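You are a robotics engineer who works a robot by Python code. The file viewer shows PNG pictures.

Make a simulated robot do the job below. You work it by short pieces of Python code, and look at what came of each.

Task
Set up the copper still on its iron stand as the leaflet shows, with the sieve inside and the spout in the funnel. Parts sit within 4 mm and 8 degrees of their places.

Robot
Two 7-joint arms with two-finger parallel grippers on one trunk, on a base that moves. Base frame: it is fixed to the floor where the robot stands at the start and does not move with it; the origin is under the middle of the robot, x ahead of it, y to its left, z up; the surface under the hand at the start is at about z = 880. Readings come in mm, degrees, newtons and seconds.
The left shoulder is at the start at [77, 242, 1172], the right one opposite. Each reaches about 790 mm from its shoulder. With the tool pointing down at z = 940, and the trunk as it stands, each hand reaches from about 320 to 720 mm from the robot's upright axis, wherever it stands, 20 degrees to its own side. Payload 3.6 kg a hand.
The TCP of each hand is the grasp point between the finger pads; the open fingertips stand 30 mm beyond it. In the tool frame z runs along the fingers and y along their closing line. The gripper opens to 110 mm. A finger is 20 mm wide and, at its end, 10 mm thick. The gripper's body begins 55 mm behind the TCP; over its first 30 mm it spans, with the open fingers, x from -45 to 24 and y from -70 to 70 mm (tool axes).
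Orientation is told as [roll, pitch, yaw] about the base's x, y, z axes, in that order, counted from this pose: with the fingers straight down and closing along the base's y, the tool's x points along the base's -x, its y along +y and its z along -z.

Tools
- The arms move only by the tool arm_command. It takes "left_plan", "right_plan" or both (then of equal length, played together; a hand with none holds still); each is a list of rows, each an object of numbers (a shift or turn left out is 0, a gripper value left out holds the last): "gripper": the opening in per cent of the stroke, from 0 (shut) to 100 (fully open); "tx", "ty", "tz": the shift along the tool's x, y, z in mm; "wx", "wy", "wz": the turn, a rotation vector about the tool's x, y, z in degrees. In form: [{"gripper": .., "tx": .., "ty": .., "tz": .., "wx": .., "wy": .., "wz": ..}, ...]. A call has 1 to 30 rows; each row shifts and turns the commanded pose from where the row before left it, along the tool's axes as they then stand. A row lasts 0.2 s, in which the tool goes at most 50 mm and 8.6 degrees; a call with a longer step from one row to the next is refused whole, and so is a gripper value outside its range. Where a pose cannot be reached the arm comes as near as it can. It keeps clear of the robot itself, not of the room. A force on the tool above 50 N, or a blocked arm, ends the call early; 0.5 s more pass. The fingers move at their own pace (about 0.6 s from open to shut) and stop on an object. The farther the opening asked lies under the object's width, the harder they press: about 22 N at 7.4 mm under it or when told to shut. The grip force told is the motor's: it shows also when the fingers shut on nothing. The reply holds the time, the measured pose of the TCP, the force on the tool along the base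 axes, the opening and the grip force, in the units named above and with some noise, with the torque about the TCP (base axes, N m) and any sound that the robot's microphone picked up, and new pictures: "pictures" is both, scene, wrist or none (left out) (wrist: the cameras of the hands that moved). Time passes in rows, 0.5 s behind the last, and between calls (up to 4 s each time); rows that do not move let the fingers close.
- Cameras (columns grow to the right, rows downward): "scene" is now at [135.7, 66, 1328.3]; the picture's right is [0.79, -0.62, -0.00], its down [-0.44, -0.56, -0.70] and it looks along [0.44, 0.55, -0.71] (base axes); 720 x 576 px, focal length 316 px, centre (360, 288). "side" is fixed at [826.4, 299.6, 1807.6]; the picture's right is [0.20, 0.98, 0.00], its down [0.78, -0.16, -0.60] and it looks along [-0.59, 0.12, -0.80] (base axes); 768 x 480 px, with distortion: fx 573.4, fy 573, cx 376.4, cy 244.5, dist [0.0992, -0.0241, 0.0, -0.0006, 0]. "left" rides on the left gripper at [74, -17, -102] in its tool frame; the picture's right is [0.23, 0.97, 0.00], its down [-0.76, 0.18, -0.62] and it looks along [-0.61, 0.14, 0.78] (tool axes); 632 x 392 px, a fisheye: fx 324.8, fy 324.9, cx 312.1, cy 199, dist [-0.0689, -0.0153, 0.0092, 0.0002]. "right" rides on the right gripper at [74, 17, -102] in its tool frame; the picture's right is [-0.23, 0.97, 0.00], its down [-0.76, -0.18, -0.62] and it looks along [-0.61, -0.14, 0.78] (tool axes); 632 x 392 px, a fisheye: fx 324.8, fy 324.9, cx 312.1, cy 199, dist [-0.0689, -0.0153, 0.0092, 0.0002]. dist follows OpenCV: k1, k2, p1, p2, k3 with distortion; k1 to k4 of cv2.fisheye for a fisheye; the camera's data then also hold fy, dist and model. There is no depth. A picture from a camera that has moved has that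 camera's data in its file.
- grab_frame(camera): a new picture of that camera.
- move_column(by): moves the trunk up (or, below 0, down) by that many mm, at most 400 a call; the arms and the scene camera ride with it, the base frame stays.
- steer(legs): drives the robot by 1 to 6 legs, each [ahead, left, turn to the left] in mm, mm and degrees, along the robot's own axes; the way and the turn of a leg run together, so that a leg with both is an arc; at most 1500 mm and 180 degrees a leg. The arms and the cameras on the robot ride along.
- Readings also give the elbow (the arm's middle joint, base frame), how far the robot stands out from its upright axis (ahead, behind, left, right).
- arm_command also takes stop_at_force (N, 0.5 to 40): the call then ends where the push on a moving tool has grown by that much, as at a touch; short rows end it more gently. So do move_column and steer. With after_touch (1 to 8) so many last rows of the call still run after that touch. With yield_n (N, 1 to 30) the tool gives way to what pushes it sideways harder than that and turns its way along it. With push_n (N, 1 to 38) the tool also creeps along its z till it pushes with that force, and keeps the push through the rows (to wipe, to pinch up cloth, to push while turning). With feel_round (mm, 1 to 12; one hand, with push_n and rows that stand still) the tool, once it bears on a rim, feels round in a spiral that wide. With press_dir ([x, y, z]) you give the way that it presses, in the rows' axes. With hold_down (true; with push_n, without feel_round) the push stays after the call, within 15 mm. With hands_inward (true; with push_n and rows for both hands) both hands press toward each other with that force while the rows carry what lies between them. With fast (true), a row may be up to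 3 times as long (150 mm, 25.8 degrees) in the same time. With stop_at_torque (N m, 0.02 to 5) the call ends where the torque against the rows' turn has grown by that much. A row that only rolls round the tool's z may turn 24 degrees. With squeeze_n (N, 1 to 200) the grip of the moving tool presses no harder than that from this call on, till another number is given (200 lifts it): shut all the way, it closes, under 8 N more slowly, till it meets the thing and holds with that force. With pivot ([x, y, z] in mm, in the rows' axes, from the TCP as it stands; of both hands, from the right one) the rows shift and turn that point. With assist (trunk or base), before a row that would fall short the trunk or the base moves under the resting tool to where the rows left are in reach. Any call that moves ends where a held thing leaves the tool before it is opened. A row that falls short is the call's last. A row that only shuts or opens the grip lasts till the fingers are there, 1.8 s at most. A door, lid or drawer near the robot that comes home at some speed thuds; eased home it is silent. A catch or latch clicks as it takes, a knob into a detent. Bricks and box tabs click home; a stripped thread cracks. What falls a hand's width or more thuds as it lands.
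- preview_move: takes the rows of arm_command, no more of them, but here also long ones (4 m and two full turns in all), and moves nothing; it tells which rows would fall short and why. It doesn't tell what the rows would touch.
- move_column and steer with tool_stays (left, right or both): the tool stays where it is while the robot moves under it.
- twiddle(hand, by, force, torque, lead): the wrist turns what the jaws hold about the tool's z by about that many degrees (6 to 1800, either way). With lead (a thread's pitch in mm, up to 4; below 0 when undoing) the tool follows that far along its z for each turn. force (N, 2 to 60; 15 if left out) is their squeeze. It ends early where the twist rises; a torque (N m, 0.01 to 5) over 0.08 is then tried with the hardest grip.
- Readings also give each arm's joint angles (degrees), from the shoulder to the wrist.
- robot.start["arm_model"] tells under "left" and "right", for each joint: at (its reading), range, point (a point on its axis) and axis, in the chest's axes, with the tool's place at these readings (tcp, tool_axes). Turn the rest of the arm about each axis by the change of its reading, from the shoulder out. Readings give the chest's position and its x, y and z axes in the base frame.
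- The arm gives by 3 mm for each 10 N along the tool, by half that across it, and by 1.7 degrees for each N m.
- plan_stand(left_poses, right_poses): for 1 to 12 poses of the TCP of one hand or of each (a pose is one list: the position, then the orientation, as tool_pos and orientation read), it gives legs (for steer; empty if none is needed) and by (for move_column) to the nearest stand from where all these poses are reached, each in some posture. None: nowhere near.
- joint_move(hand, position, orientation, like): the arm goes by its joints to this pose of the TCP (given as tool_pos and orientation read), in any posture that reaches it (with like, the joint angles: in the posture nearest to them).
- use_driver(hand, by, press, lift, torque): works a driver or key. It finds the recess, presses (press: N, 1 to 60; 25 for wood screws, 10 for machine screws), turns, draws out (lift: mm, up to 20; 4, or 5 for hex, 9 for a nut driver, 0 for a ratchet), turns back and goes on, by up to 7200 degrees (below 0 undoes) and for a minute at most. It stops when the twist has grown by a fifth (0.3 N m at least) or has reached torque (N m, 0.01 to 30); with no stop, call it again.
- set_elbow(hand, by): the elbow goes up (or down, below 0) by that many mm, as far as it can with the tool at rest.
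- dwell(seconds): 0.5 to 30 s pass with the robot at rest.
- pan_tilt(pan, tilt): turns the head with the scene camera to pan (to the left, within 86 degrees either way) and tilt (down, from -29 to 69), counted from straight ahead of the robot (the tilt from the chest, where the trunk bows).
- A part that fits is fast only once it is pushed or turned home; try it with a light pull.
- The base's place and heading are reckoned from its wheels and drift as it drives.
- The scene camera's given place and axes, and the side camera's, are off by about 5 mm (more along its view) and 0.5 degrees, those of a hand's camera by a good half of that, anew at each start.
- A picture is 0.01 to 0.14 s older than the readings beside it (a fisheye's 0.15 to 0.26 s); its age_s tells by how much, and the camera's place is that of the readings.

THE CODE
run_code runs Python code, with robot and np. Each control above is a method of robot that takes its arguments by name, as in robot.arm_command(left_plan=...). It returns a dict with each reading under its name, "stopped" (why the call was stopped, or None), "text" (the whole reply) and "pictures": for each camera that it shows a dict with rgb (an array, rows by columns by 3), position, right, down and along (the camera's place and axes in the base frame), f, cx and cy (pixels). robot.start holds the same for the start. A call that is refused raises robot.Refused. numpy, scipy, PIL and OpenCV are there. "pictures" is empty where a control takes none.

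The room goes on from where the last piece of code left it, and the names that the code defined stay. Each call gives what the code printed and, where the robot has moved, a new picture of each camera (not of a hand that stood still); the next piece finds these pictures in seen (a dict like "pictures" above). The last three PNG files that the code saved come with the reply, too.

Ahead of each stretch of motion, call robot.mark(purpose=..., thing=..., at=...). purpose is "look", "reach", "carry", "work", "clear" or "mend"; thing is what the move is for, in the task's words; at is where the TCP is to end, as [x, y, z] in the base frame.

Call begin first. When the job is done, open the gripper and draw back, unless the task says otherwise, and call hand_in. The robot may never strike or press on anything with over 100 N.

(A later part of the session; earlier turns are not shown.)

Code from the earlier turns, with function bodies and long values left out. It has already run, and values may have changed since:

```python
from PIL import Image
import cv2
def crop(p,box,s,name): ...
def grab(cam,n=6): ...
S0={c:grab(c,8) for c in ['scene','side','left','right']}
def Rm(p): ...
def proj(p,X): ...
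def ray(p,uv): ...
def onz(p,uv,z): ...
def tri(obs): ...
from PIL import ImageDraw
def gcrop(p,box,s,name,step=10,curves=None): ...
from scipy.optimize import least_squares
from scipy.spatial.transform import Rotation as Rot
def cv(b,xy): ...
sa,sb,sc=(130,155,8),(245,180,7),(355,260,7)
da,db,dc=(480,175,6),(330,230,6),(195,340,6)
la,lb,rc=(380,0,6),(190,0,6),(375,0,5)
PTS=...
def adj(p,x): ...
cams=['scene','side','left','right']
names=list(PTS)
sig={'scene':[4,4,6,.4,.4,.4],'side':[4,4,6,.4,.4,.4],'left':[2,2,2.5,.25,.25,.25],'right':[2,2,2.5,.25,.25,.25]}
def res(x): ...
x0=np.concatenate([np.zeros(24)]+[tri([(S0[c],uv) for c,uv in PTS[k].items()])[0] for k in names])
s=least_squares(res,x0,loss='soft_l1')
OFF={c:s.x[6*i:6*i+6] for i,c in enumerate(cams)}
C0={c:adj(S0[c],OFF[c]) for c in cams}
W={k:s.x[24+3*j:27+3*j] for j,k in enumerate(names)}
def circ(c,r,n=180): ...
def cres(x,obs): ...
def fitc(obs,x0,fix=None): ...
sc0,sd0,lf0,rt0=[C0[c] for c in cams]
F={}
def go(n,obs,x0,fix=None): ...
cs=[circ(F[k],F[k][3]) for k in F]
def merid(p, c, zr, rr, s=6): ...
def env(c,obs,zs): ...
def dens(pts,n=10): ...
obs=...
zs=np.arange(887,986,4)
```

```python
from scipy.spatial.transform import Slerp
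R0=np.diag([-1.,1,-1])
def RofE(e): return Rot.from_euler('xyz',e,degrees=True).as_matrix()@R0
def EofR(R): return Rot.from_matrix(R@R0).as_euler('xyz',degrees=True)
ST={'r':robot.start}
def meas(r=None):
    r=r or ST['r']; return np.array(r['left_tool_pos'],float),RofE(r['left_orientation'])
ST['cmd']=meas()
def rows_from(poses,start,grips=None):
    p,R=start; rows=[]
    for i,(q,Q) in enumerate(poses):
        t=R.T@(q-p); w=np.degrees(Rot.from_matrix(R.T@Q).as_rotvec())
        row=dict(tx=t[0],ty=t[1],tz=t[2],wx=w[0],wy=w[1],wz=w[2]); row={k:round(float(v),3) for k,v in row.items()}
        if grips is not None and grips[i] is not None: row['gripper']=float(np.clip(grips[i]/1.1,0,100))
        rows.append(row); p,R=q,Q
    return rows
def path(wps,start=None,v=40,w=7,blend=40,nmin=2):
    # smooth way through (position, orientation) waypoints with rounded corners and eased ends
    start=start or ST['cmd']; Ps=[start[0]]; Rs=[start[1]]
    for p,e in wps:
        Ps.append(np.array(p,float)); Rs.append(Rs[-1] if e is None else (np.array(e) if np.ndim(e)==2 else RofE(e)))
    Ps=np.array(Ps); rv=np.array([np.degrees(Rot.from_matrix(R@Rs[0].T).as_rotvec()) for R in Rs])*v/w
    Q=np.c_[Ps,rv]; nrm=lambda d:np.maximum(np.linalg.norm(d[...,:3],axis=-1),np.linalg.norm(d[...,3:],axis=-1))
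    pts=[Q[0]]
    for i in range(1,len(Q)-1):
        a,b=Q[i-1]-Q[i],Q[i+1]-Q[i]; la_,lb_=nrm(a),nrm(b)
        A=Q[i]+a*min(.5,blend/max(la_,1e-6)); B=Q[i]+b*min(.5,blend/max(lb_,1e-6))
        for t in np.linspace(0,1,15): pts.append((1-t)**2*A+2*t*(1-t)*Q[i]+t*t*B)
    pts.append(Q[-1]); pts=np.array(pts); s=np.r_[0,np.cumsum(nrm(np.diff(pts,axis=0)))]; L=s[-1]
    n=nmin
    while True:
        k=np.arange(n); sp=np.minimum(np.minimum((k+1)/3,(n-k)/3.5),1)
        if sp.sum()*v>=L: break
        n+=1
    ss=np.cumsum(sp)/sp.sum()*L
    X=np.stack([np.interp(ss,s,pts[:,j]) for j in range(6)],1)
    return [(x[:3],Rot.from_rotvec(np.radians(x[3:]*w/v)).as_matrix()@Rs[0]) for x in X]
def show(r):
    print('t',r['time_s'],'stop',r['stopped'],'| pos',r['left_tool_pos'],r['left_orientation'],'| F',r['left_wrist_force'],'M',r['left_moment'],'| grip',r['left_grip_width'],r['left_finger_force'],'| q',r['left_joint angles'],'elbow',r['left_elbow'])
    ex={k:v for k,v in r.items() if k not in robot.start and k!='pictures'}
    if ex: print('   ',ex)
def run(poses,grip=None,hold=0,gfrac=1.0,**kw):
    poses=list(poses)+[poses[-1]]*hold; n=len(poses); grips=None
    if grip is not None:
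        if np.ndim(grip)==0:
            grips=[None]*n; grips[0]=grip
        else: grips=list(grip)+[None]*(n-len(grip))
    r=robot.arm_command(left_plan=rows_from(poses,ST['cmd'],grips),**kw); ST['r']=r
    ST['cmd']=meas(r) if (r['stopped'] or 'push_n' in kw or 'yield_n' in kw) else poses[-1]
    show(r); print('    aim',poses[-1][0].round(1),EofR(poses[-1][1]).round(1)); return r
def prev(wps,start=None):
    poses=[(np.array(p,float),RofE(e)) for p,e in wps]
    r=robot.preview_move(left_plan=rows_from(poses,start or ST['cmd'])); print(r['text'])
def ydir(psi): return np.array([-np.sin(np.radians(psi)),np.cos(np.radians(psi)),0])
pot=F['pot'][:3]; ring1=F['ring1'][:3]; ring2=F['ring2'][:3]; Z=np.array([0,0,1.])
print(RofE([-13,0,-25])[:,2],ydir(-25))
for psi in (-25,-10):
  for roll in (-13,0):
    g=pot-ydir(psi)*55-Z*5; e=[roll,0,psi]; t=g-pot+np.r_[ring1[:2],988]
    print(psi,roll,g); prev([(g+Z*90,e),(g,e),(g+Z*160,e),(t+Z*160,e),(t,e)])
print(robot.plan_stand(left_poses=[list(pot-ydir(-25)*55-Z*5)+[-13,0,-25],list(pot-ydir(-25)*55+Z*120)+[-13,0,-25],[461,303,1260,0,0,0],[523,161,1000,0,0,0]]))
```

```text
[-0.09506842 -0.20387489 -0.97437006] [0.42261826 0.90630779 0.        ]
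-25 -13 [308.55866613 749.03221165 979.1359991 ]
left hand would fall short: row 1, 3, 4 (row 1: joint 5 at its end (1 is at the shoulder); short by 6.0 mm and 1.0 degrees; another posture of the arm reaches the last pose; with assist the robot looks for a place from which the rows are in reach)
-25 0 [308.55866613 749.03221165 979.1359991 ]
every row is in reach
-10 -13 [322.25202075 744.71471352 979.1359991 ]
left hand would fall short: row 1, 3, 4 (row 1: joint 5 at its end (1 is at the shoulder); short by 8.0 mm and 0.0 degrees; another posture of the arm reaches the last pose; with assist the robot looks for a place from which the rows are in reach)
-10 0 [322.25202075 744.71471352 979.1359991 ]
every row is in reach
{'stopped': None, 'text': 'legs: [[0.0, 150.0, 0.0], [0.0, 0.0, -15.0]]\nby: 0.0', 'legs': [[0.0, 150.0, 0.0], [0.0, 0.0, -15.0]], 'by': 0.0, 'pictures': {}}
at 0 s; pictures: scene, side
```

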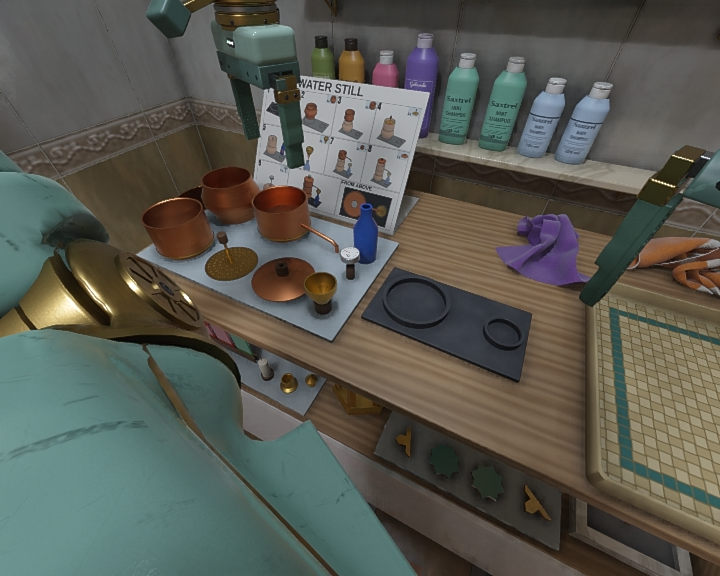

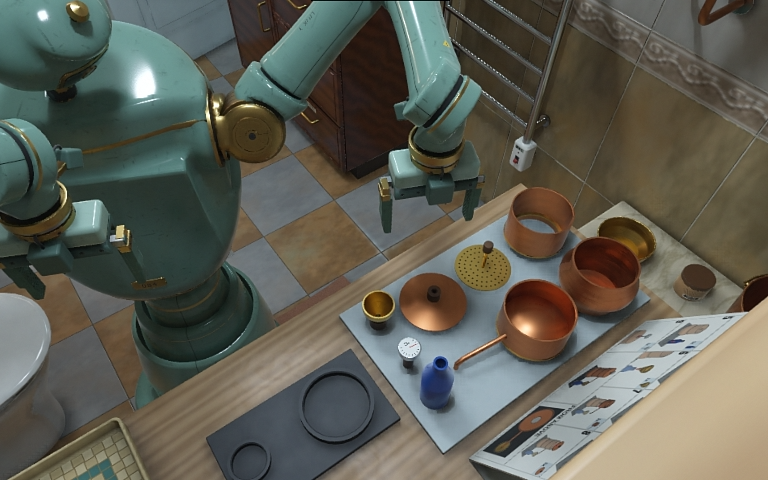

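```python
for psi,roll,side in [(-25,-13,-1),(-25,-10,-1),(-40,-13,-1),(-60,-13,-1),(-90,-13,-1),(-25,13,1),(30,13,1),(60,13,1),(90,13,1)]:
    g=pot+side*ydir(psi)*55-Z*7; e=[roll,0,psi]; t=g-pot+np.r_[ring1[:2],988]
    print(psi,roll,side,g.round()); prev([(g+Z*60,e),(g,e),(g+Z*60,e),(g+Z*110,e),((g+t)/2+Z*130,e),(t+Z*110,e),(t+Z*40,e),(t,e)])
for psi in (-25,0,23):
    e=[0,0,psi]; print('high',psi)
    prev([([412,434,965],e),([412,434,1200],e),([461,303,1200],e),([461,303,1230],e),([461,303,1260],e),([461,303,1290],e),([523,161,1150],e),([523,161,1000],e)])
```

```text
-25 -13 -1 [309. 749. 977.]
left hand would fall short: row 4 (row 4: the arm is stretched; short by 39.0 mm and 0.0 degrees; another posture of the arm reaches the last pose; with assist the robot looks for a place from which the rows are in reach)
-25 -10 -1 [309. 749. 977.]
every row is in reach
-40 -13 -1 [296. 757. 977.]
left hand would fall short: row 4 (row 4: the arm is stretched; short by 39.0 mm and 0.0 degrees; another posture of the arm reaches the last pose; with assist the robot looks for a place from which the rows are in reach)
-60 -13 -1 [284. 771. 977.]
left hand would fall short: row 1, 3, 4 (row 1: joint 5 at its end (1 is at the shoulder); short by 4.0 mm and 1.0 degrees; another posture of the arm reaches the last pose; with assist the robot looks for a place from which the rows are in reach)
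-90 -13 -1 [277. 799. 977.]
left hand would fall short: row 1, 2, 3, 4, 6, 7, 8 (row 1: the arm is stretched; short by 10.0 mm and 2.0 degrees; another posture of the arm reaches the last pose; with assist the robot looks for a place from which the rows are in reach)
-25 13 1 [355. 849. 977.]
left hand would fall short: row 1, 2, 3, 4 (row 1: the arm is stretched; short by 32.0 mm and 2.0 degrees; another posture of the arm reaches the last pose; with assist the robot looks for a place from which the rows are in reach)
30 13 1 [304. 847. 977.]
left hand would fall short: row 1, 2, 3, 4 (row 1: the arm is stretched; short by 25.0 mm and 2.0 degrees; another posture of the arm reaches the last pose; with assist the robot looks for a place from which the rows are in reach)
60 13 1 [284. 826. 977.]
left hand would fall short: row 1, 2, 3, 4 (row 1: the arm is stretched; short by 18.0 mm and 3.0 degrees; another posture of the arm reaches the last pose; with assist the robot looks for a place from which the rows are in reach)
90 13 1 [277. 799. 977.]
left hand would fall short: row 1, 2, 3, 4 (row 1: joint 5 at its end (1 is at the shoulder); short by 9.0 mm and 2.0 degrees; another posture of the arm reaches the last pose; with assist the robot looks for a place from which the rows are in reach)
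high -25
left hand would fall short: row 4, 5, 6, 7, 8 (row 4: joint 5 at its end (1 is at the shoulder); short by 28.0 mm and 0.0 degrees; another posture of the arm reaches the last pose; with assist the robot looks for a place from which the rows are in reach)
high 0
left hand would fall short: row 4, 5, 6, 7, 8 (row 4: joint 5 at its end (1 is at the shoulder); short by 28.0 mm and 0.0 degrees; another posture of the arm reaches the last pose; with assist the robot looks for a place from which the rows are in reach)
high 23
left hand would fall short: row 4, 5, 6, 7, 8 (row 4: joint 5 at its end (1 is at the shoulder); short by 28.0 mm and 0.0 degrees; another posture of the arm reaches the last pose; with assist the robot looks for a place from which the rows are in reach)
at 0 s; pictures: scene, side
```

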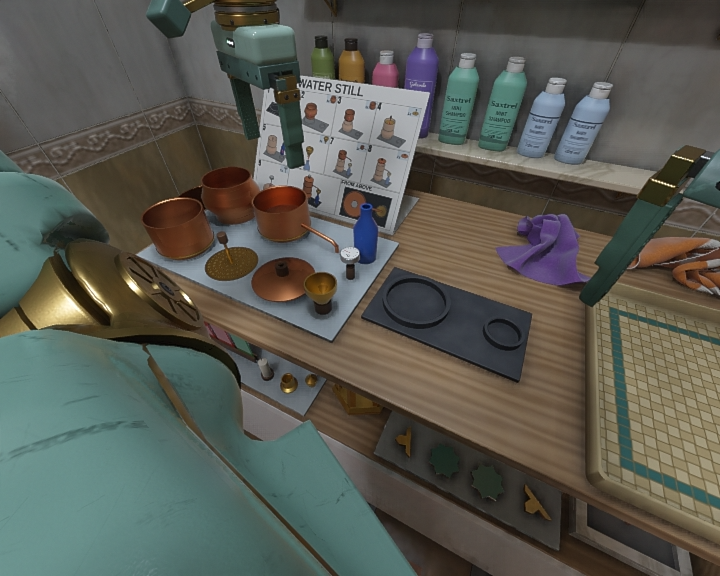

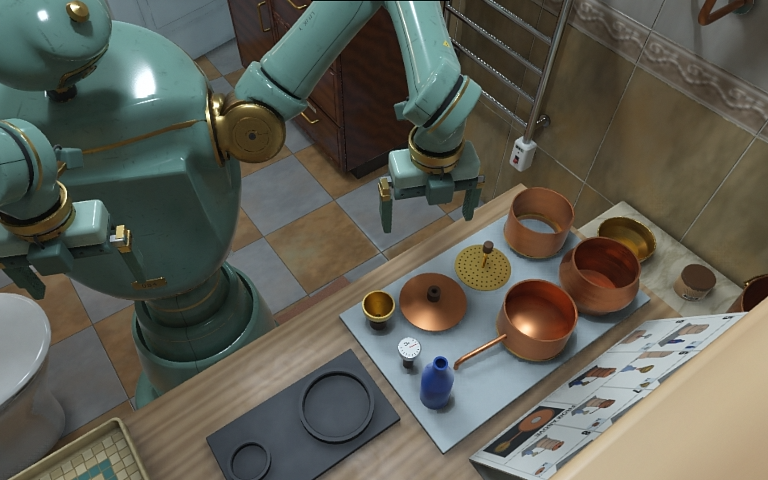

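```python
e=[-11,0,-25]; Rg=RofE(e); g=pot-ydir(-25)*54-Z*2
pre=g-Rg[:,2]*55
ps=path([(pre+np.array([0,-25,35]),e),(pre,e)],blend=60)
print(len(ps),robot.preview_move(left_plan=rows_from(ps,ST['cmd']))['text'])
robot.mark(purpose='reach',thing='copper pot of the still',at=[round(float(v),1) for v in g])
r=run(ps,grip=list(np.linspace(100,40,6)))
S1={c:grab(c,6) for c in ['scene','side','left']}
C1={c:adj(S1[c],OFF[c]) for c in S1}
gcrop(C1['left'],(0,0,632,392),2.4,'a.png',0,[circ(F[k],F[k][3]) for k in F])
gcrop(C1['scene'],(250,60,435,240),7,'b.png',0)
```

```text
11 left hand would fall short: row 11 (row 11: joint 5 at its end (1 is at the shoulder); short by 9.0 mm and 0.0 degrees; no clear posture reaches the last pose from here; it does with the base 71.0 mm ahead and 71.0 to the left; it does with the tool turned by [14.0, -6.0, 0.0] degrees about the base axes; with assist the robot looks for a place from which the rows are in reach)
t 3.1 stop None | pos [313.4, 753.3, 1044.3] [-11.0, -0.1, -25.0] | F [-0.2, -0.8, 0.5] M [-0.01, 0.02, 0.04] | grip 39.9 0.1 | q [-61.2, 112.5, 46.8, 8.3, 165.0, -132.2, -37.6] elbow [212.2, 524.4, 1200.1]
    {'left hand out of reach, approached as far as the arm can': 'row 11 (row 11: joint 5 at its end (1 is at the shoulder); short by 10.0 mm and 0.0 degrees)', "left joints allow a turn about the tool's z of": [140.0, -210.0]}
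    aim [ 313.4  759.4 1036.1] [-11.   0. -25.]
at 3 s; pictures: scene, left, side, a.png, b.png
```

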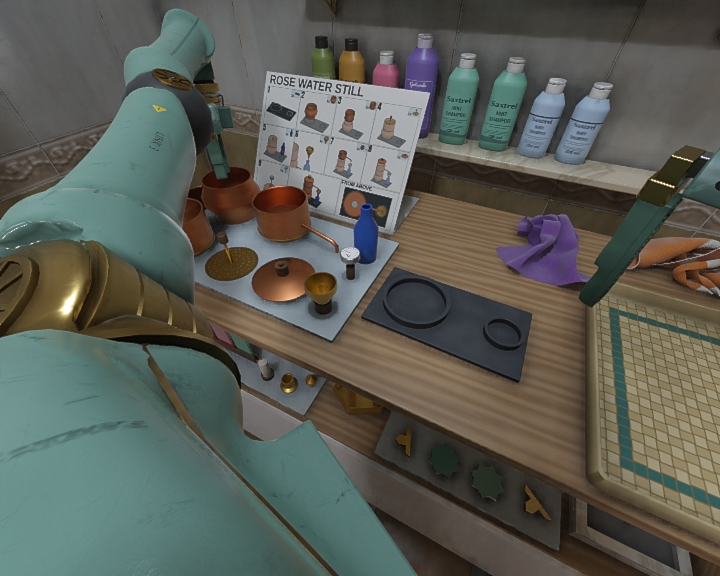

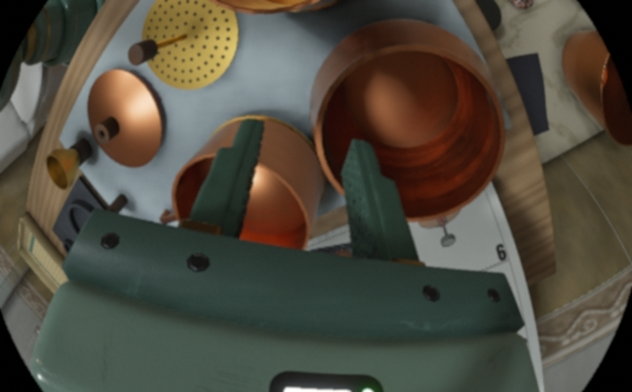

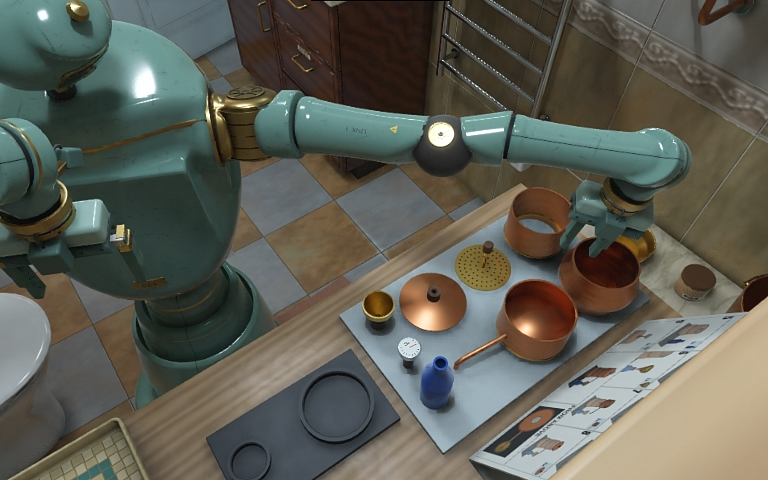

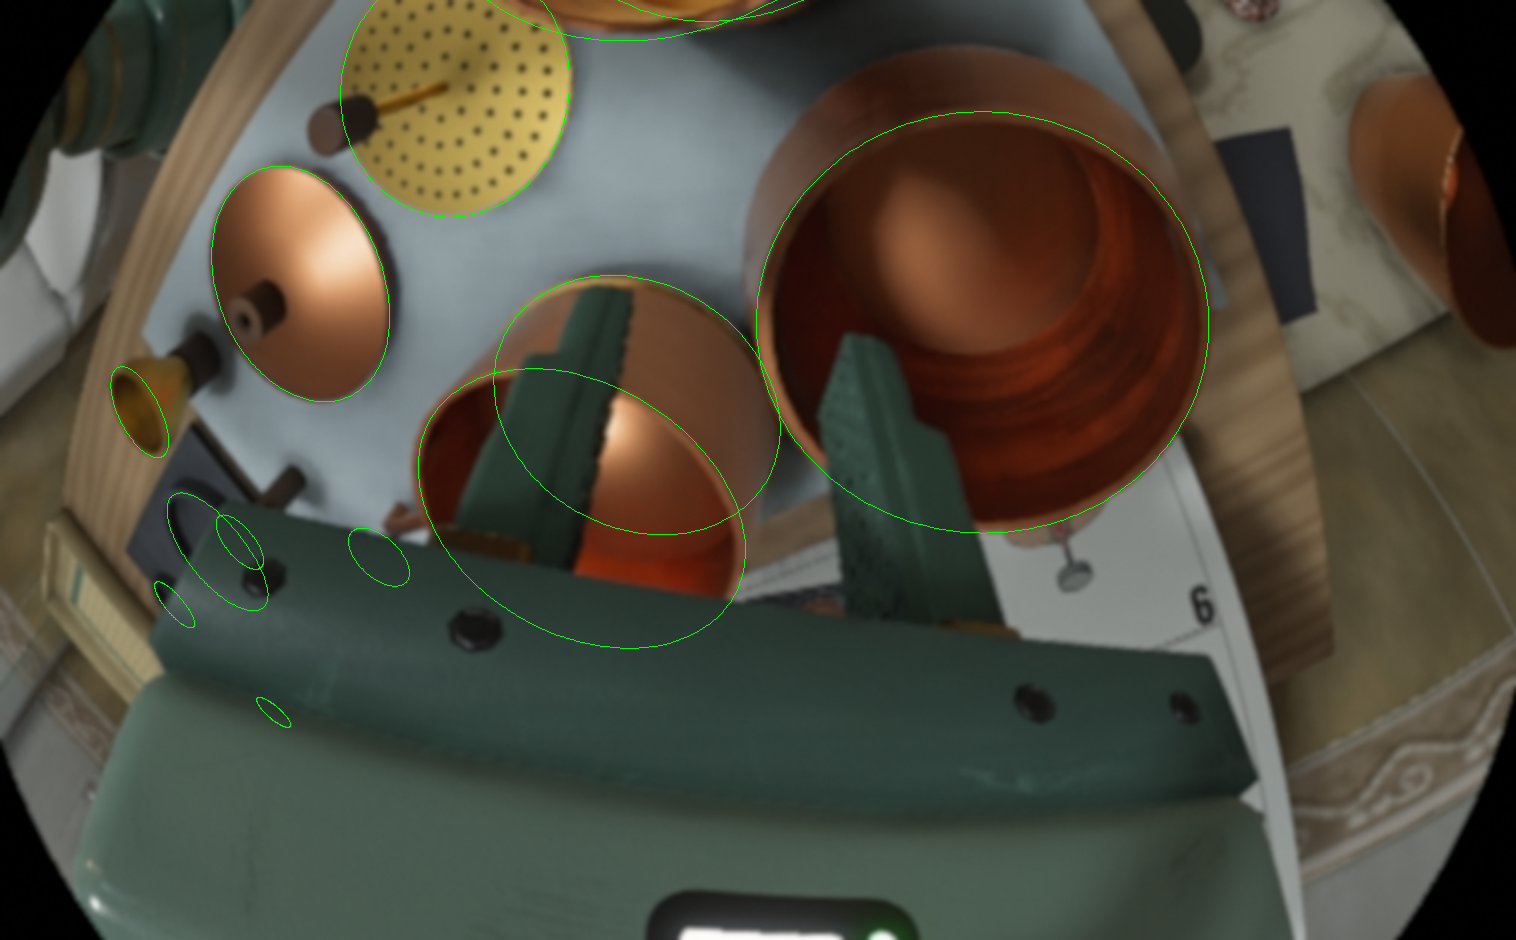

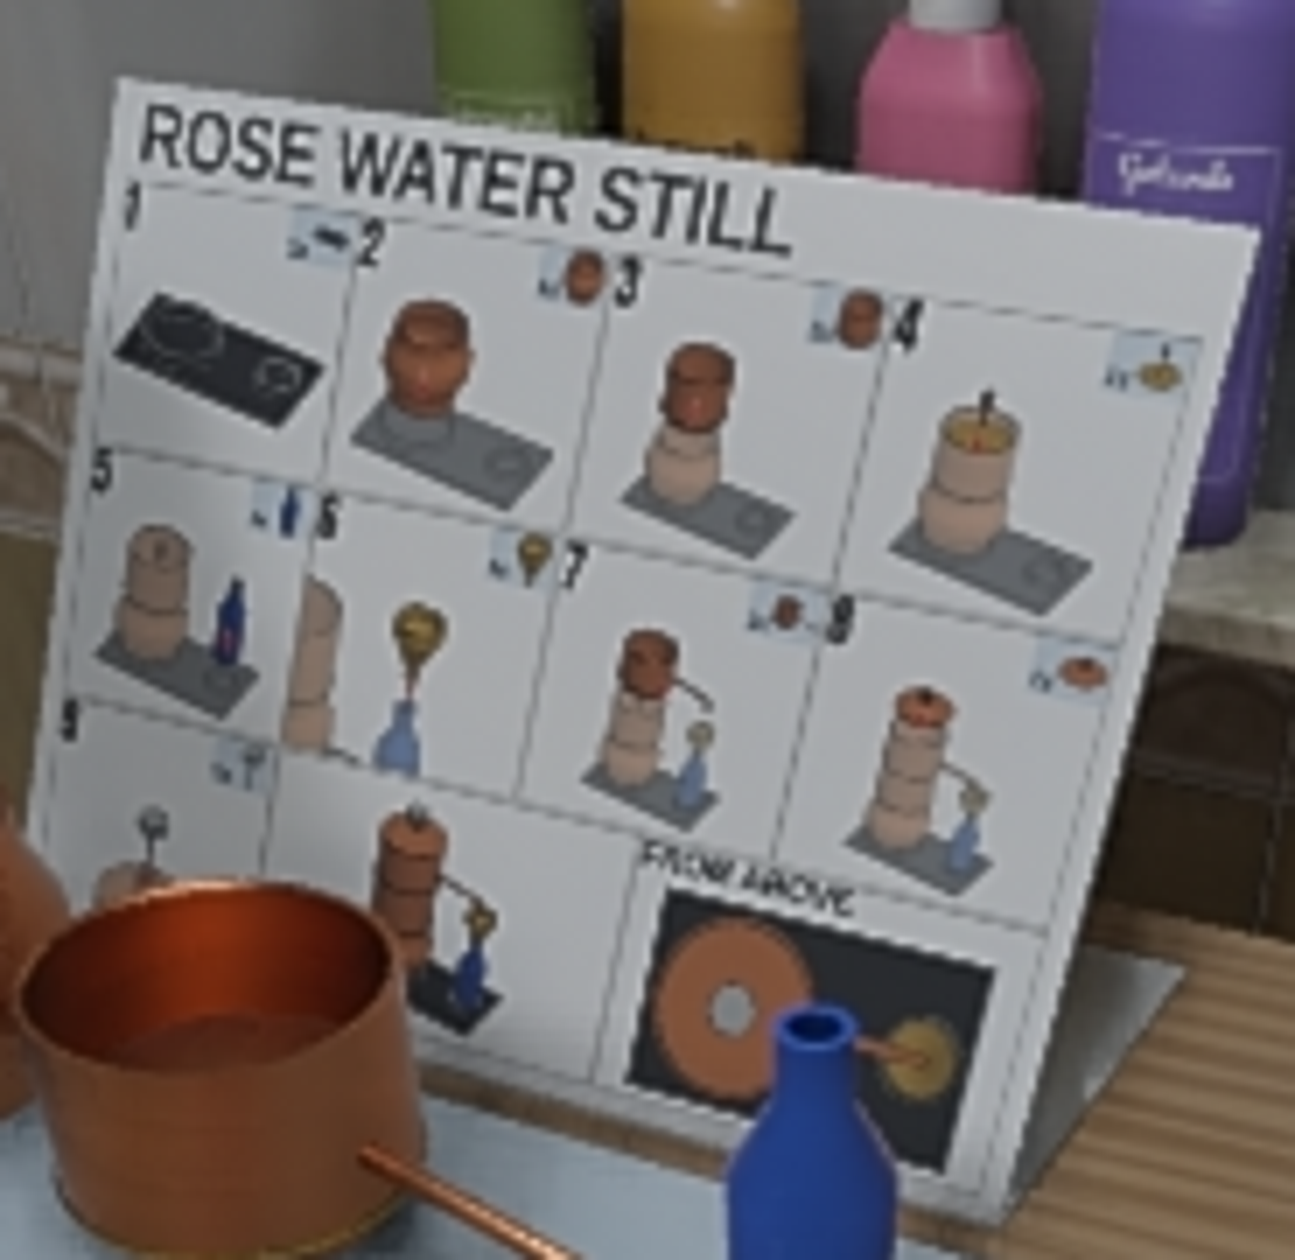

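```python
from scipy.ndimage import map_coordinates, gaussian_filter
ST['cmd']=meas()
def ortho(p,c,z,half,s=6):
    # view from above of the plane z: picture right = +x, picture up = +y
    a=np.arange(-half,half,1/s)+.5/s; X,Y=np.meshgrid(c[0]+a,c[1]-a)
    q=proj(p,np.stack([X,Y,np.full_like(X,z)],-1).reshape(-1,3)).astype(np.float32)
    return cv2.remap(p['rgb'],q[:,0].reshape(X.shape),q[:,1].reshape(X.shape),cv2.INTER_CUBIC)
def orthos(ps,c,z,half,s,name,circles=(),gam=.7):
    ims=[]
    for p in ps:
        im=Image.fromarray((255*(ortho(p,c,z,half,s)/255.)**gam).astype(np.uint8)); d=ImageDraw.Draw(im)
        for cc,r in circles:
            for t in np.radians(np.arange(0,360,10)):
                x=(cc[0]+r*np.cos(t)-c[0]+half)*s; y=(half-(cc[1]+r*np.sin(t)-c[1]))*s
                d.ellipse([x-1,y-1,x+1,y+1],fill=(0,255,0))
        ims.append(np.array(im))
    Image.fromarray(np.hstack(ims)).save(name)
orthos([C1['left']],pot,pot[2],75,7,'a.png',[(pot,55.8)])
gcrop(C1['left'],(290,10,520,230),5,'b.png',10)
for roll in (-11,-9,-7):
    e=[roll,0,-25]
    ps=path([(g,e)],v=20); ps2=path([(g+Z*60,e),(g+np.array([0,-30,125]),e),([400,350,1140],e)],start=ps[-1])
    print(roll,len(ps),len(ps2),robot.preview_move(left_plan=rows_from(ps+ps2,ST['cmd']))['text'])
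```

```text
-11 6 15 every row is in reach
-9 6 15 every row is in reach
-7 6 15 every row is in reach
at 3 s; pictures: scene, side, a.png, b.png
```

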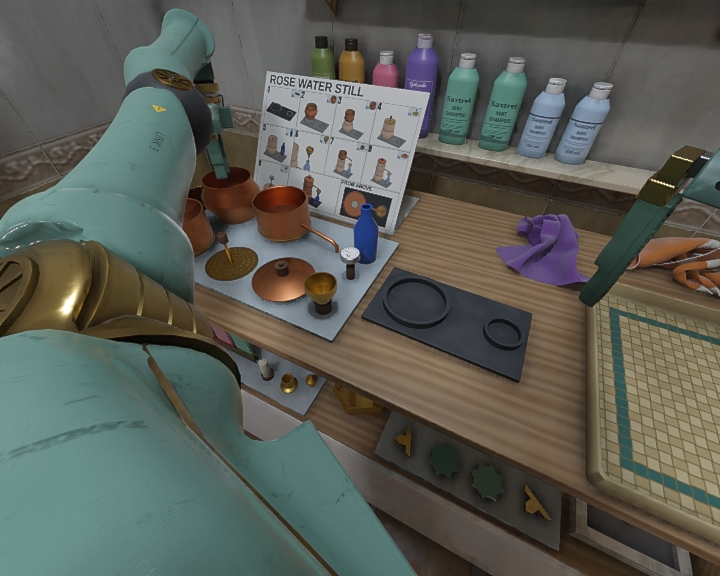

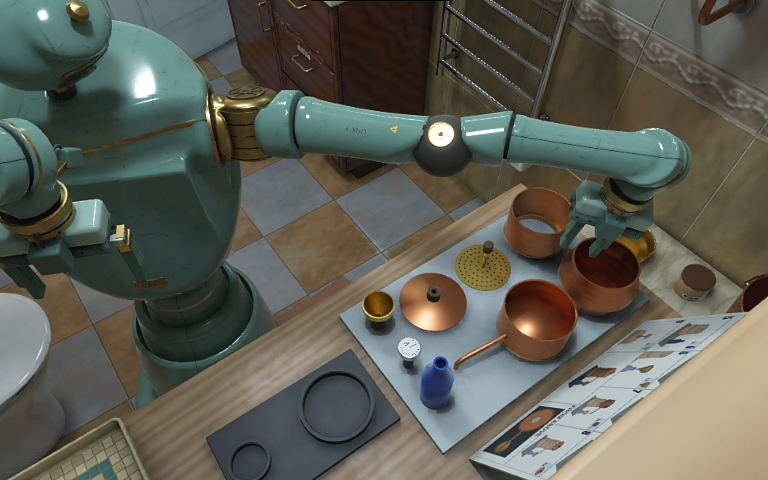

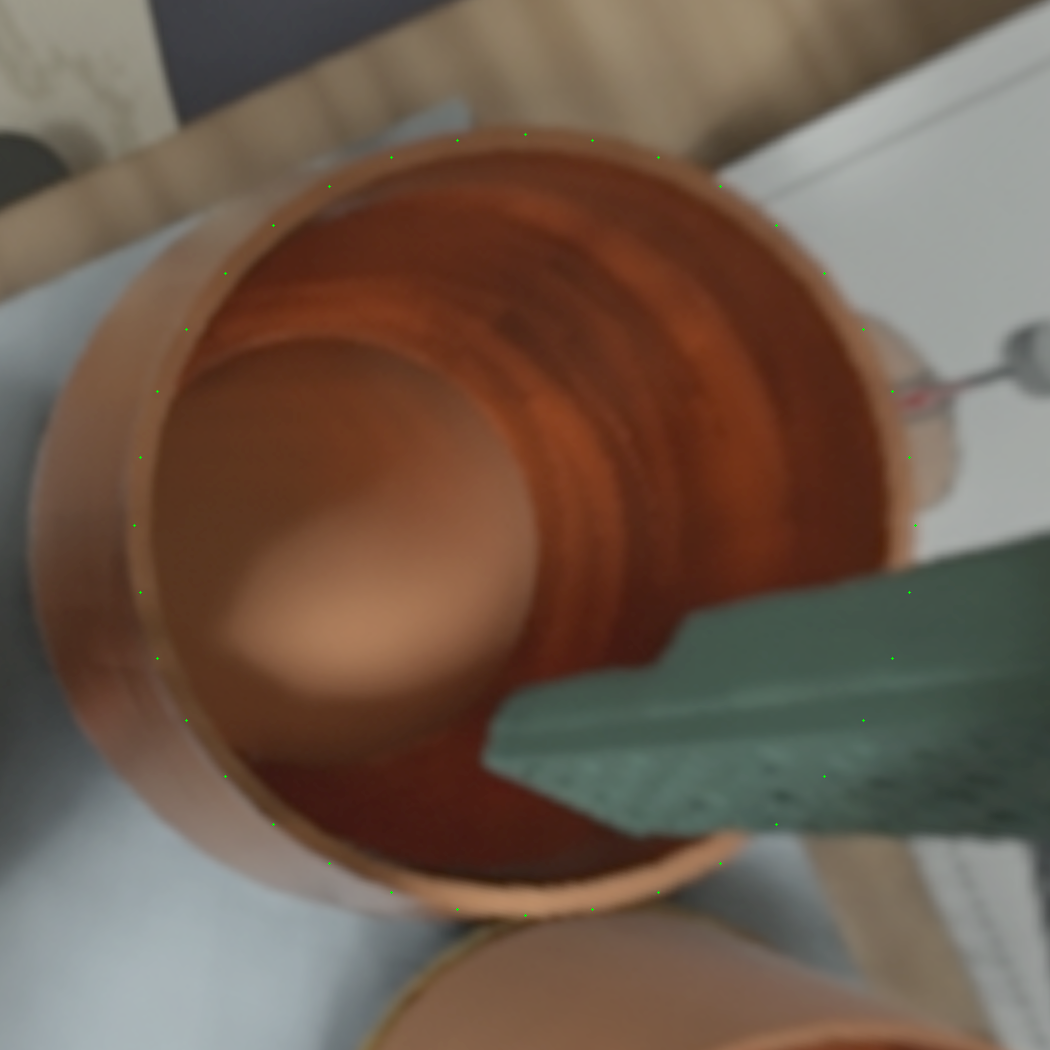

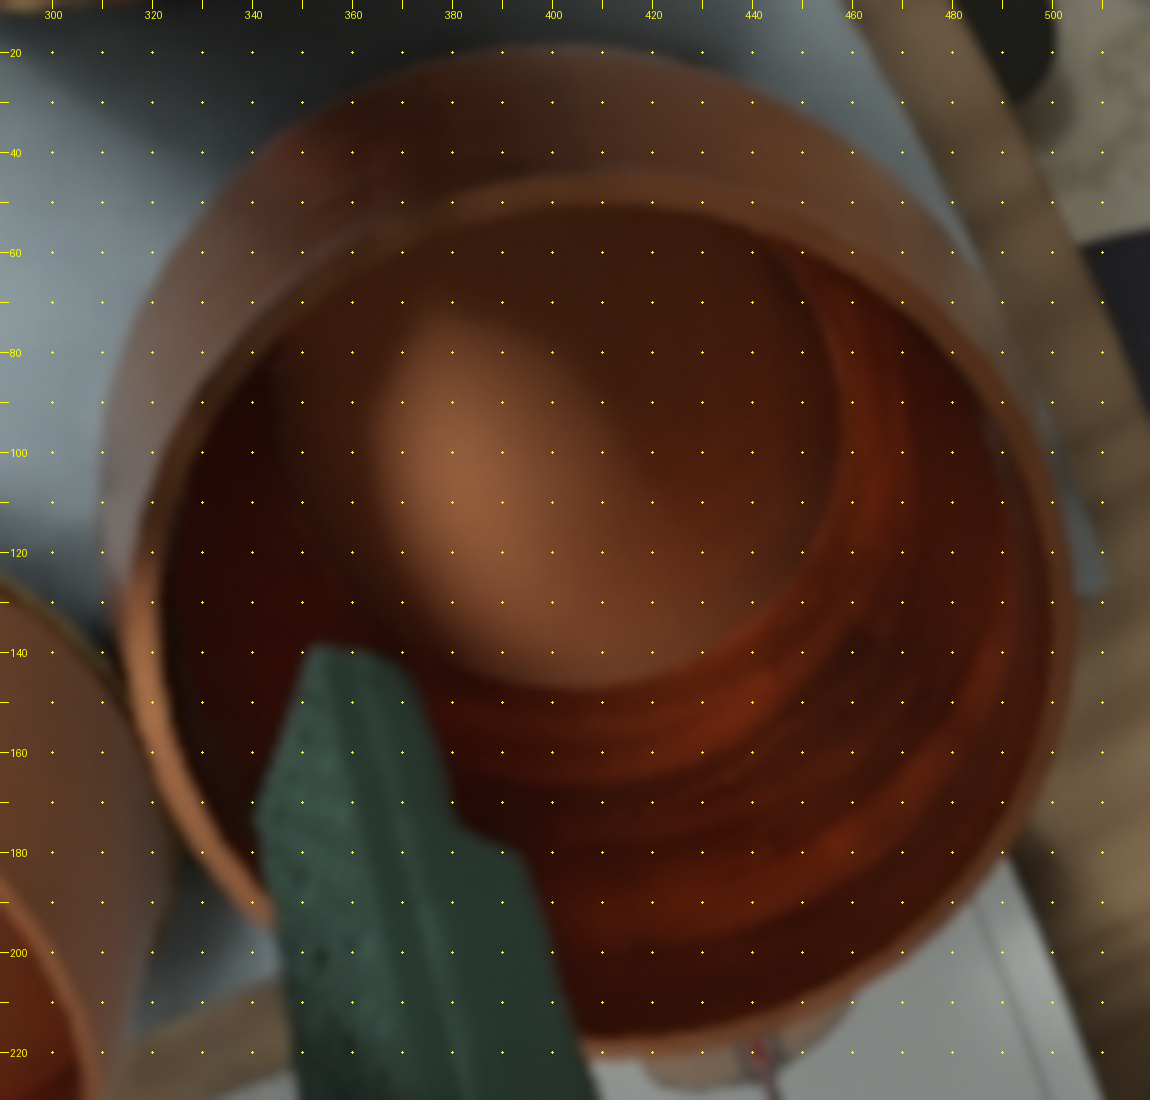

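```python
def ok(ps):
    t=robot.preview_move(left_plan=rows_from(ps,ST['cmd']))['text']
    if 'every row' not in t: raise Exception(t)
def mark(p,t,at): robot.mark(purpose=p,thing=t,at=[round(float(v),1) for v in at])
pot=np.array([331.2,799.7,984.]); e=[-11,0,-25]; g=pot-ydir(-25)*53.2-Z*5
ps=path([(g,e)],v=20); ok(ps)
r=run(ps,grip=[40,40,40,36,30,24])
p=adj(grab('left',3),OFF['left'])
tp,tR=meas(); w=r['left_grip_width']/2
fing=lambda tp,tR,w:[np.array([[10,s*w,0],[10,s*w,30],[-10,s*w,30],[-10,s*w,0]])@tR.T+tp for s in (1,-1)]
gcrop(p,(0,0,632,392),2.4,'a.png',0,[circ(pot,56.3),circ(pot,52.8)]+fing(tp,tR,w))
```

```text
t 5.1 stop None | pos [309.1, 752.1, 978.7] [-11.0, 0.2, -25.1] | F [1.4, 0.8, 0.2] M [-0.03, 0.01, 0.02] | grip 23.8 0.1 | q [-59.1, 103.8, 43.2, 27.1, 155.8, -115.4, -39.5] elbow [173.6, 541.4, 1187.3]
    {"left joints allow a turn about the tool's z of": [130.0, -210.0]}
    aim [308.7 751.5 979. ] [-11.   0. -25.]
at 5 s; pictures: scene, left, side, a.png
```

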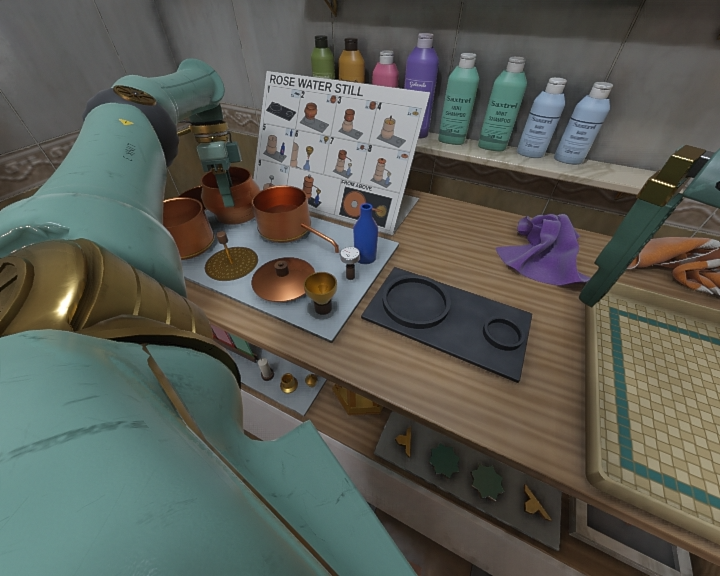

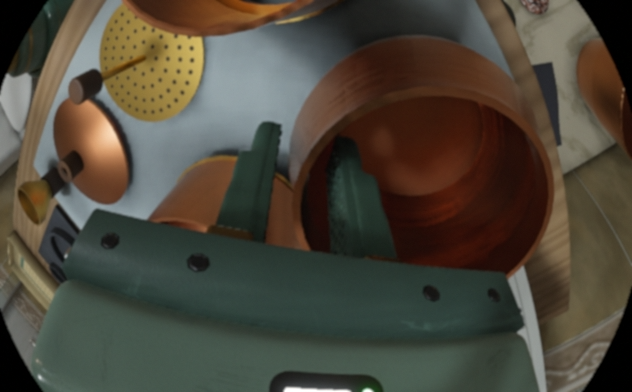

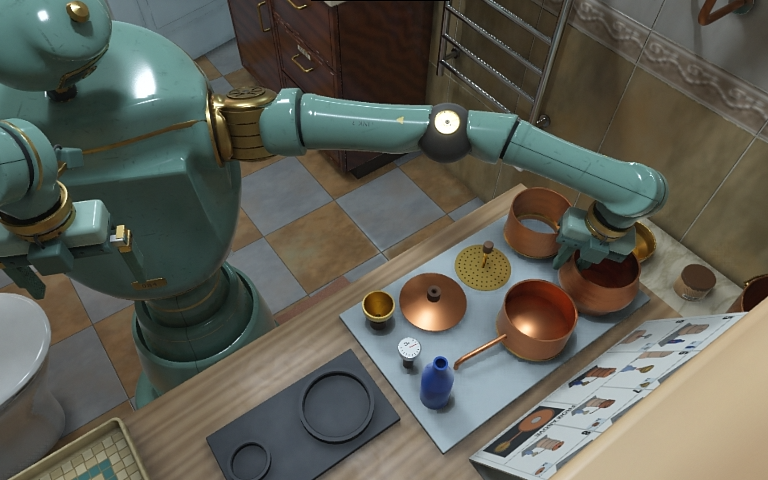

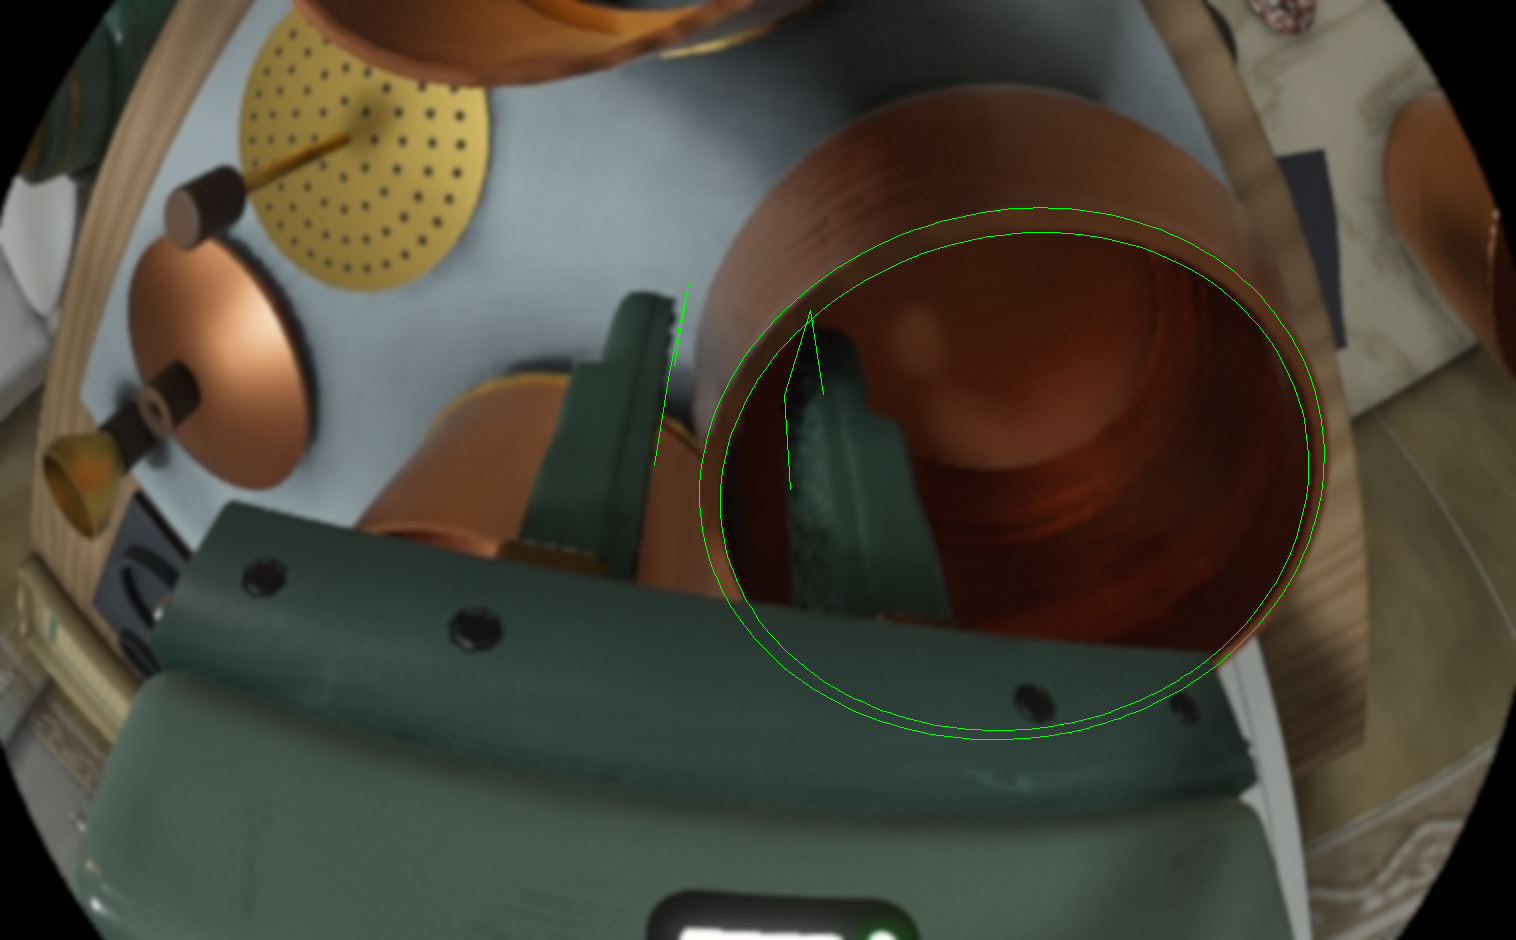

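```python
Pg=p
def shut(val=0,**kw):
    r=robot.arm_command(left_plan=[{'gripper':val/1.1}],**kw); ST['r']=r; show(r); return r
r=shut(0)
if 2<r['left_grip_width']<12:
    mark('carry','copper pot of the still',g-pot+np.r_[ring1[:2],988])
    ps=path([(g+Z*35,e)],v=25); ok(ps); r=run(ps)
p=adj(grab('left',4),OFF['left']); d=meas()[0]-np.array([309.1,752.1,978.7])
gcrop(p,(0,0,632,392),2.4,'a.png',0,[circ(pot+d,56.3),circ(pot+d,52.8)])
gcrop(adj(grab('side',4),OFF['side']),(540,180,690,330),7,'b.png',0,[circ(pot+d,56.3),circ(pot+d-Z*97,51)])
gcrop(adj(grab('scene',4),OFF['scene']),(175,130,275,230),10,'c.png',0,[circ(pot+d,56.3),circ(pot+d-Z*97,51)])
```

```text
t 5.7 stop None | pos [309.2, 751.8, 978.7] [-11.4, 0.2, -25.1] | F [0.2, 1.0, -0.3] M [-0.12, 0.12, 0.02] | grip 7.1 22.0 | q [-58.6, 103.6, 43.2, 27.5, 155.6, -115.7, -39.1] elbow [171.1, 541.2, 1189.9]
    {'left_mean force': [-0.16, -0.1, 0.26], 'right_mean force': [-0.43, -0.37, -0.35], "left joints allow a turn about the tool's z of": [130.0, -210.0]}
t 6.8 stop None | pos [309.0, 749.4, 1012.9] [-11.5, 0.2, -25.1] | F [-0.5, -0.1, -3.9] M [-0.16, 0.11, 0.02] | grip 7.1 22.5 | q [-50.9, 103.8, 42.9, 27.3, 154.2, -123.2, -34.1] elbow [167.9, 541.4, 1200.0]
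    {"left joints allow a turn about the tool's z of": [140.0, -210.0]}
    aim [ 308.7  751.5 1014. ] [-11.   0. -25.]
at 7 s; pictures: scene, left, side, a.png, b.png, c.png
```

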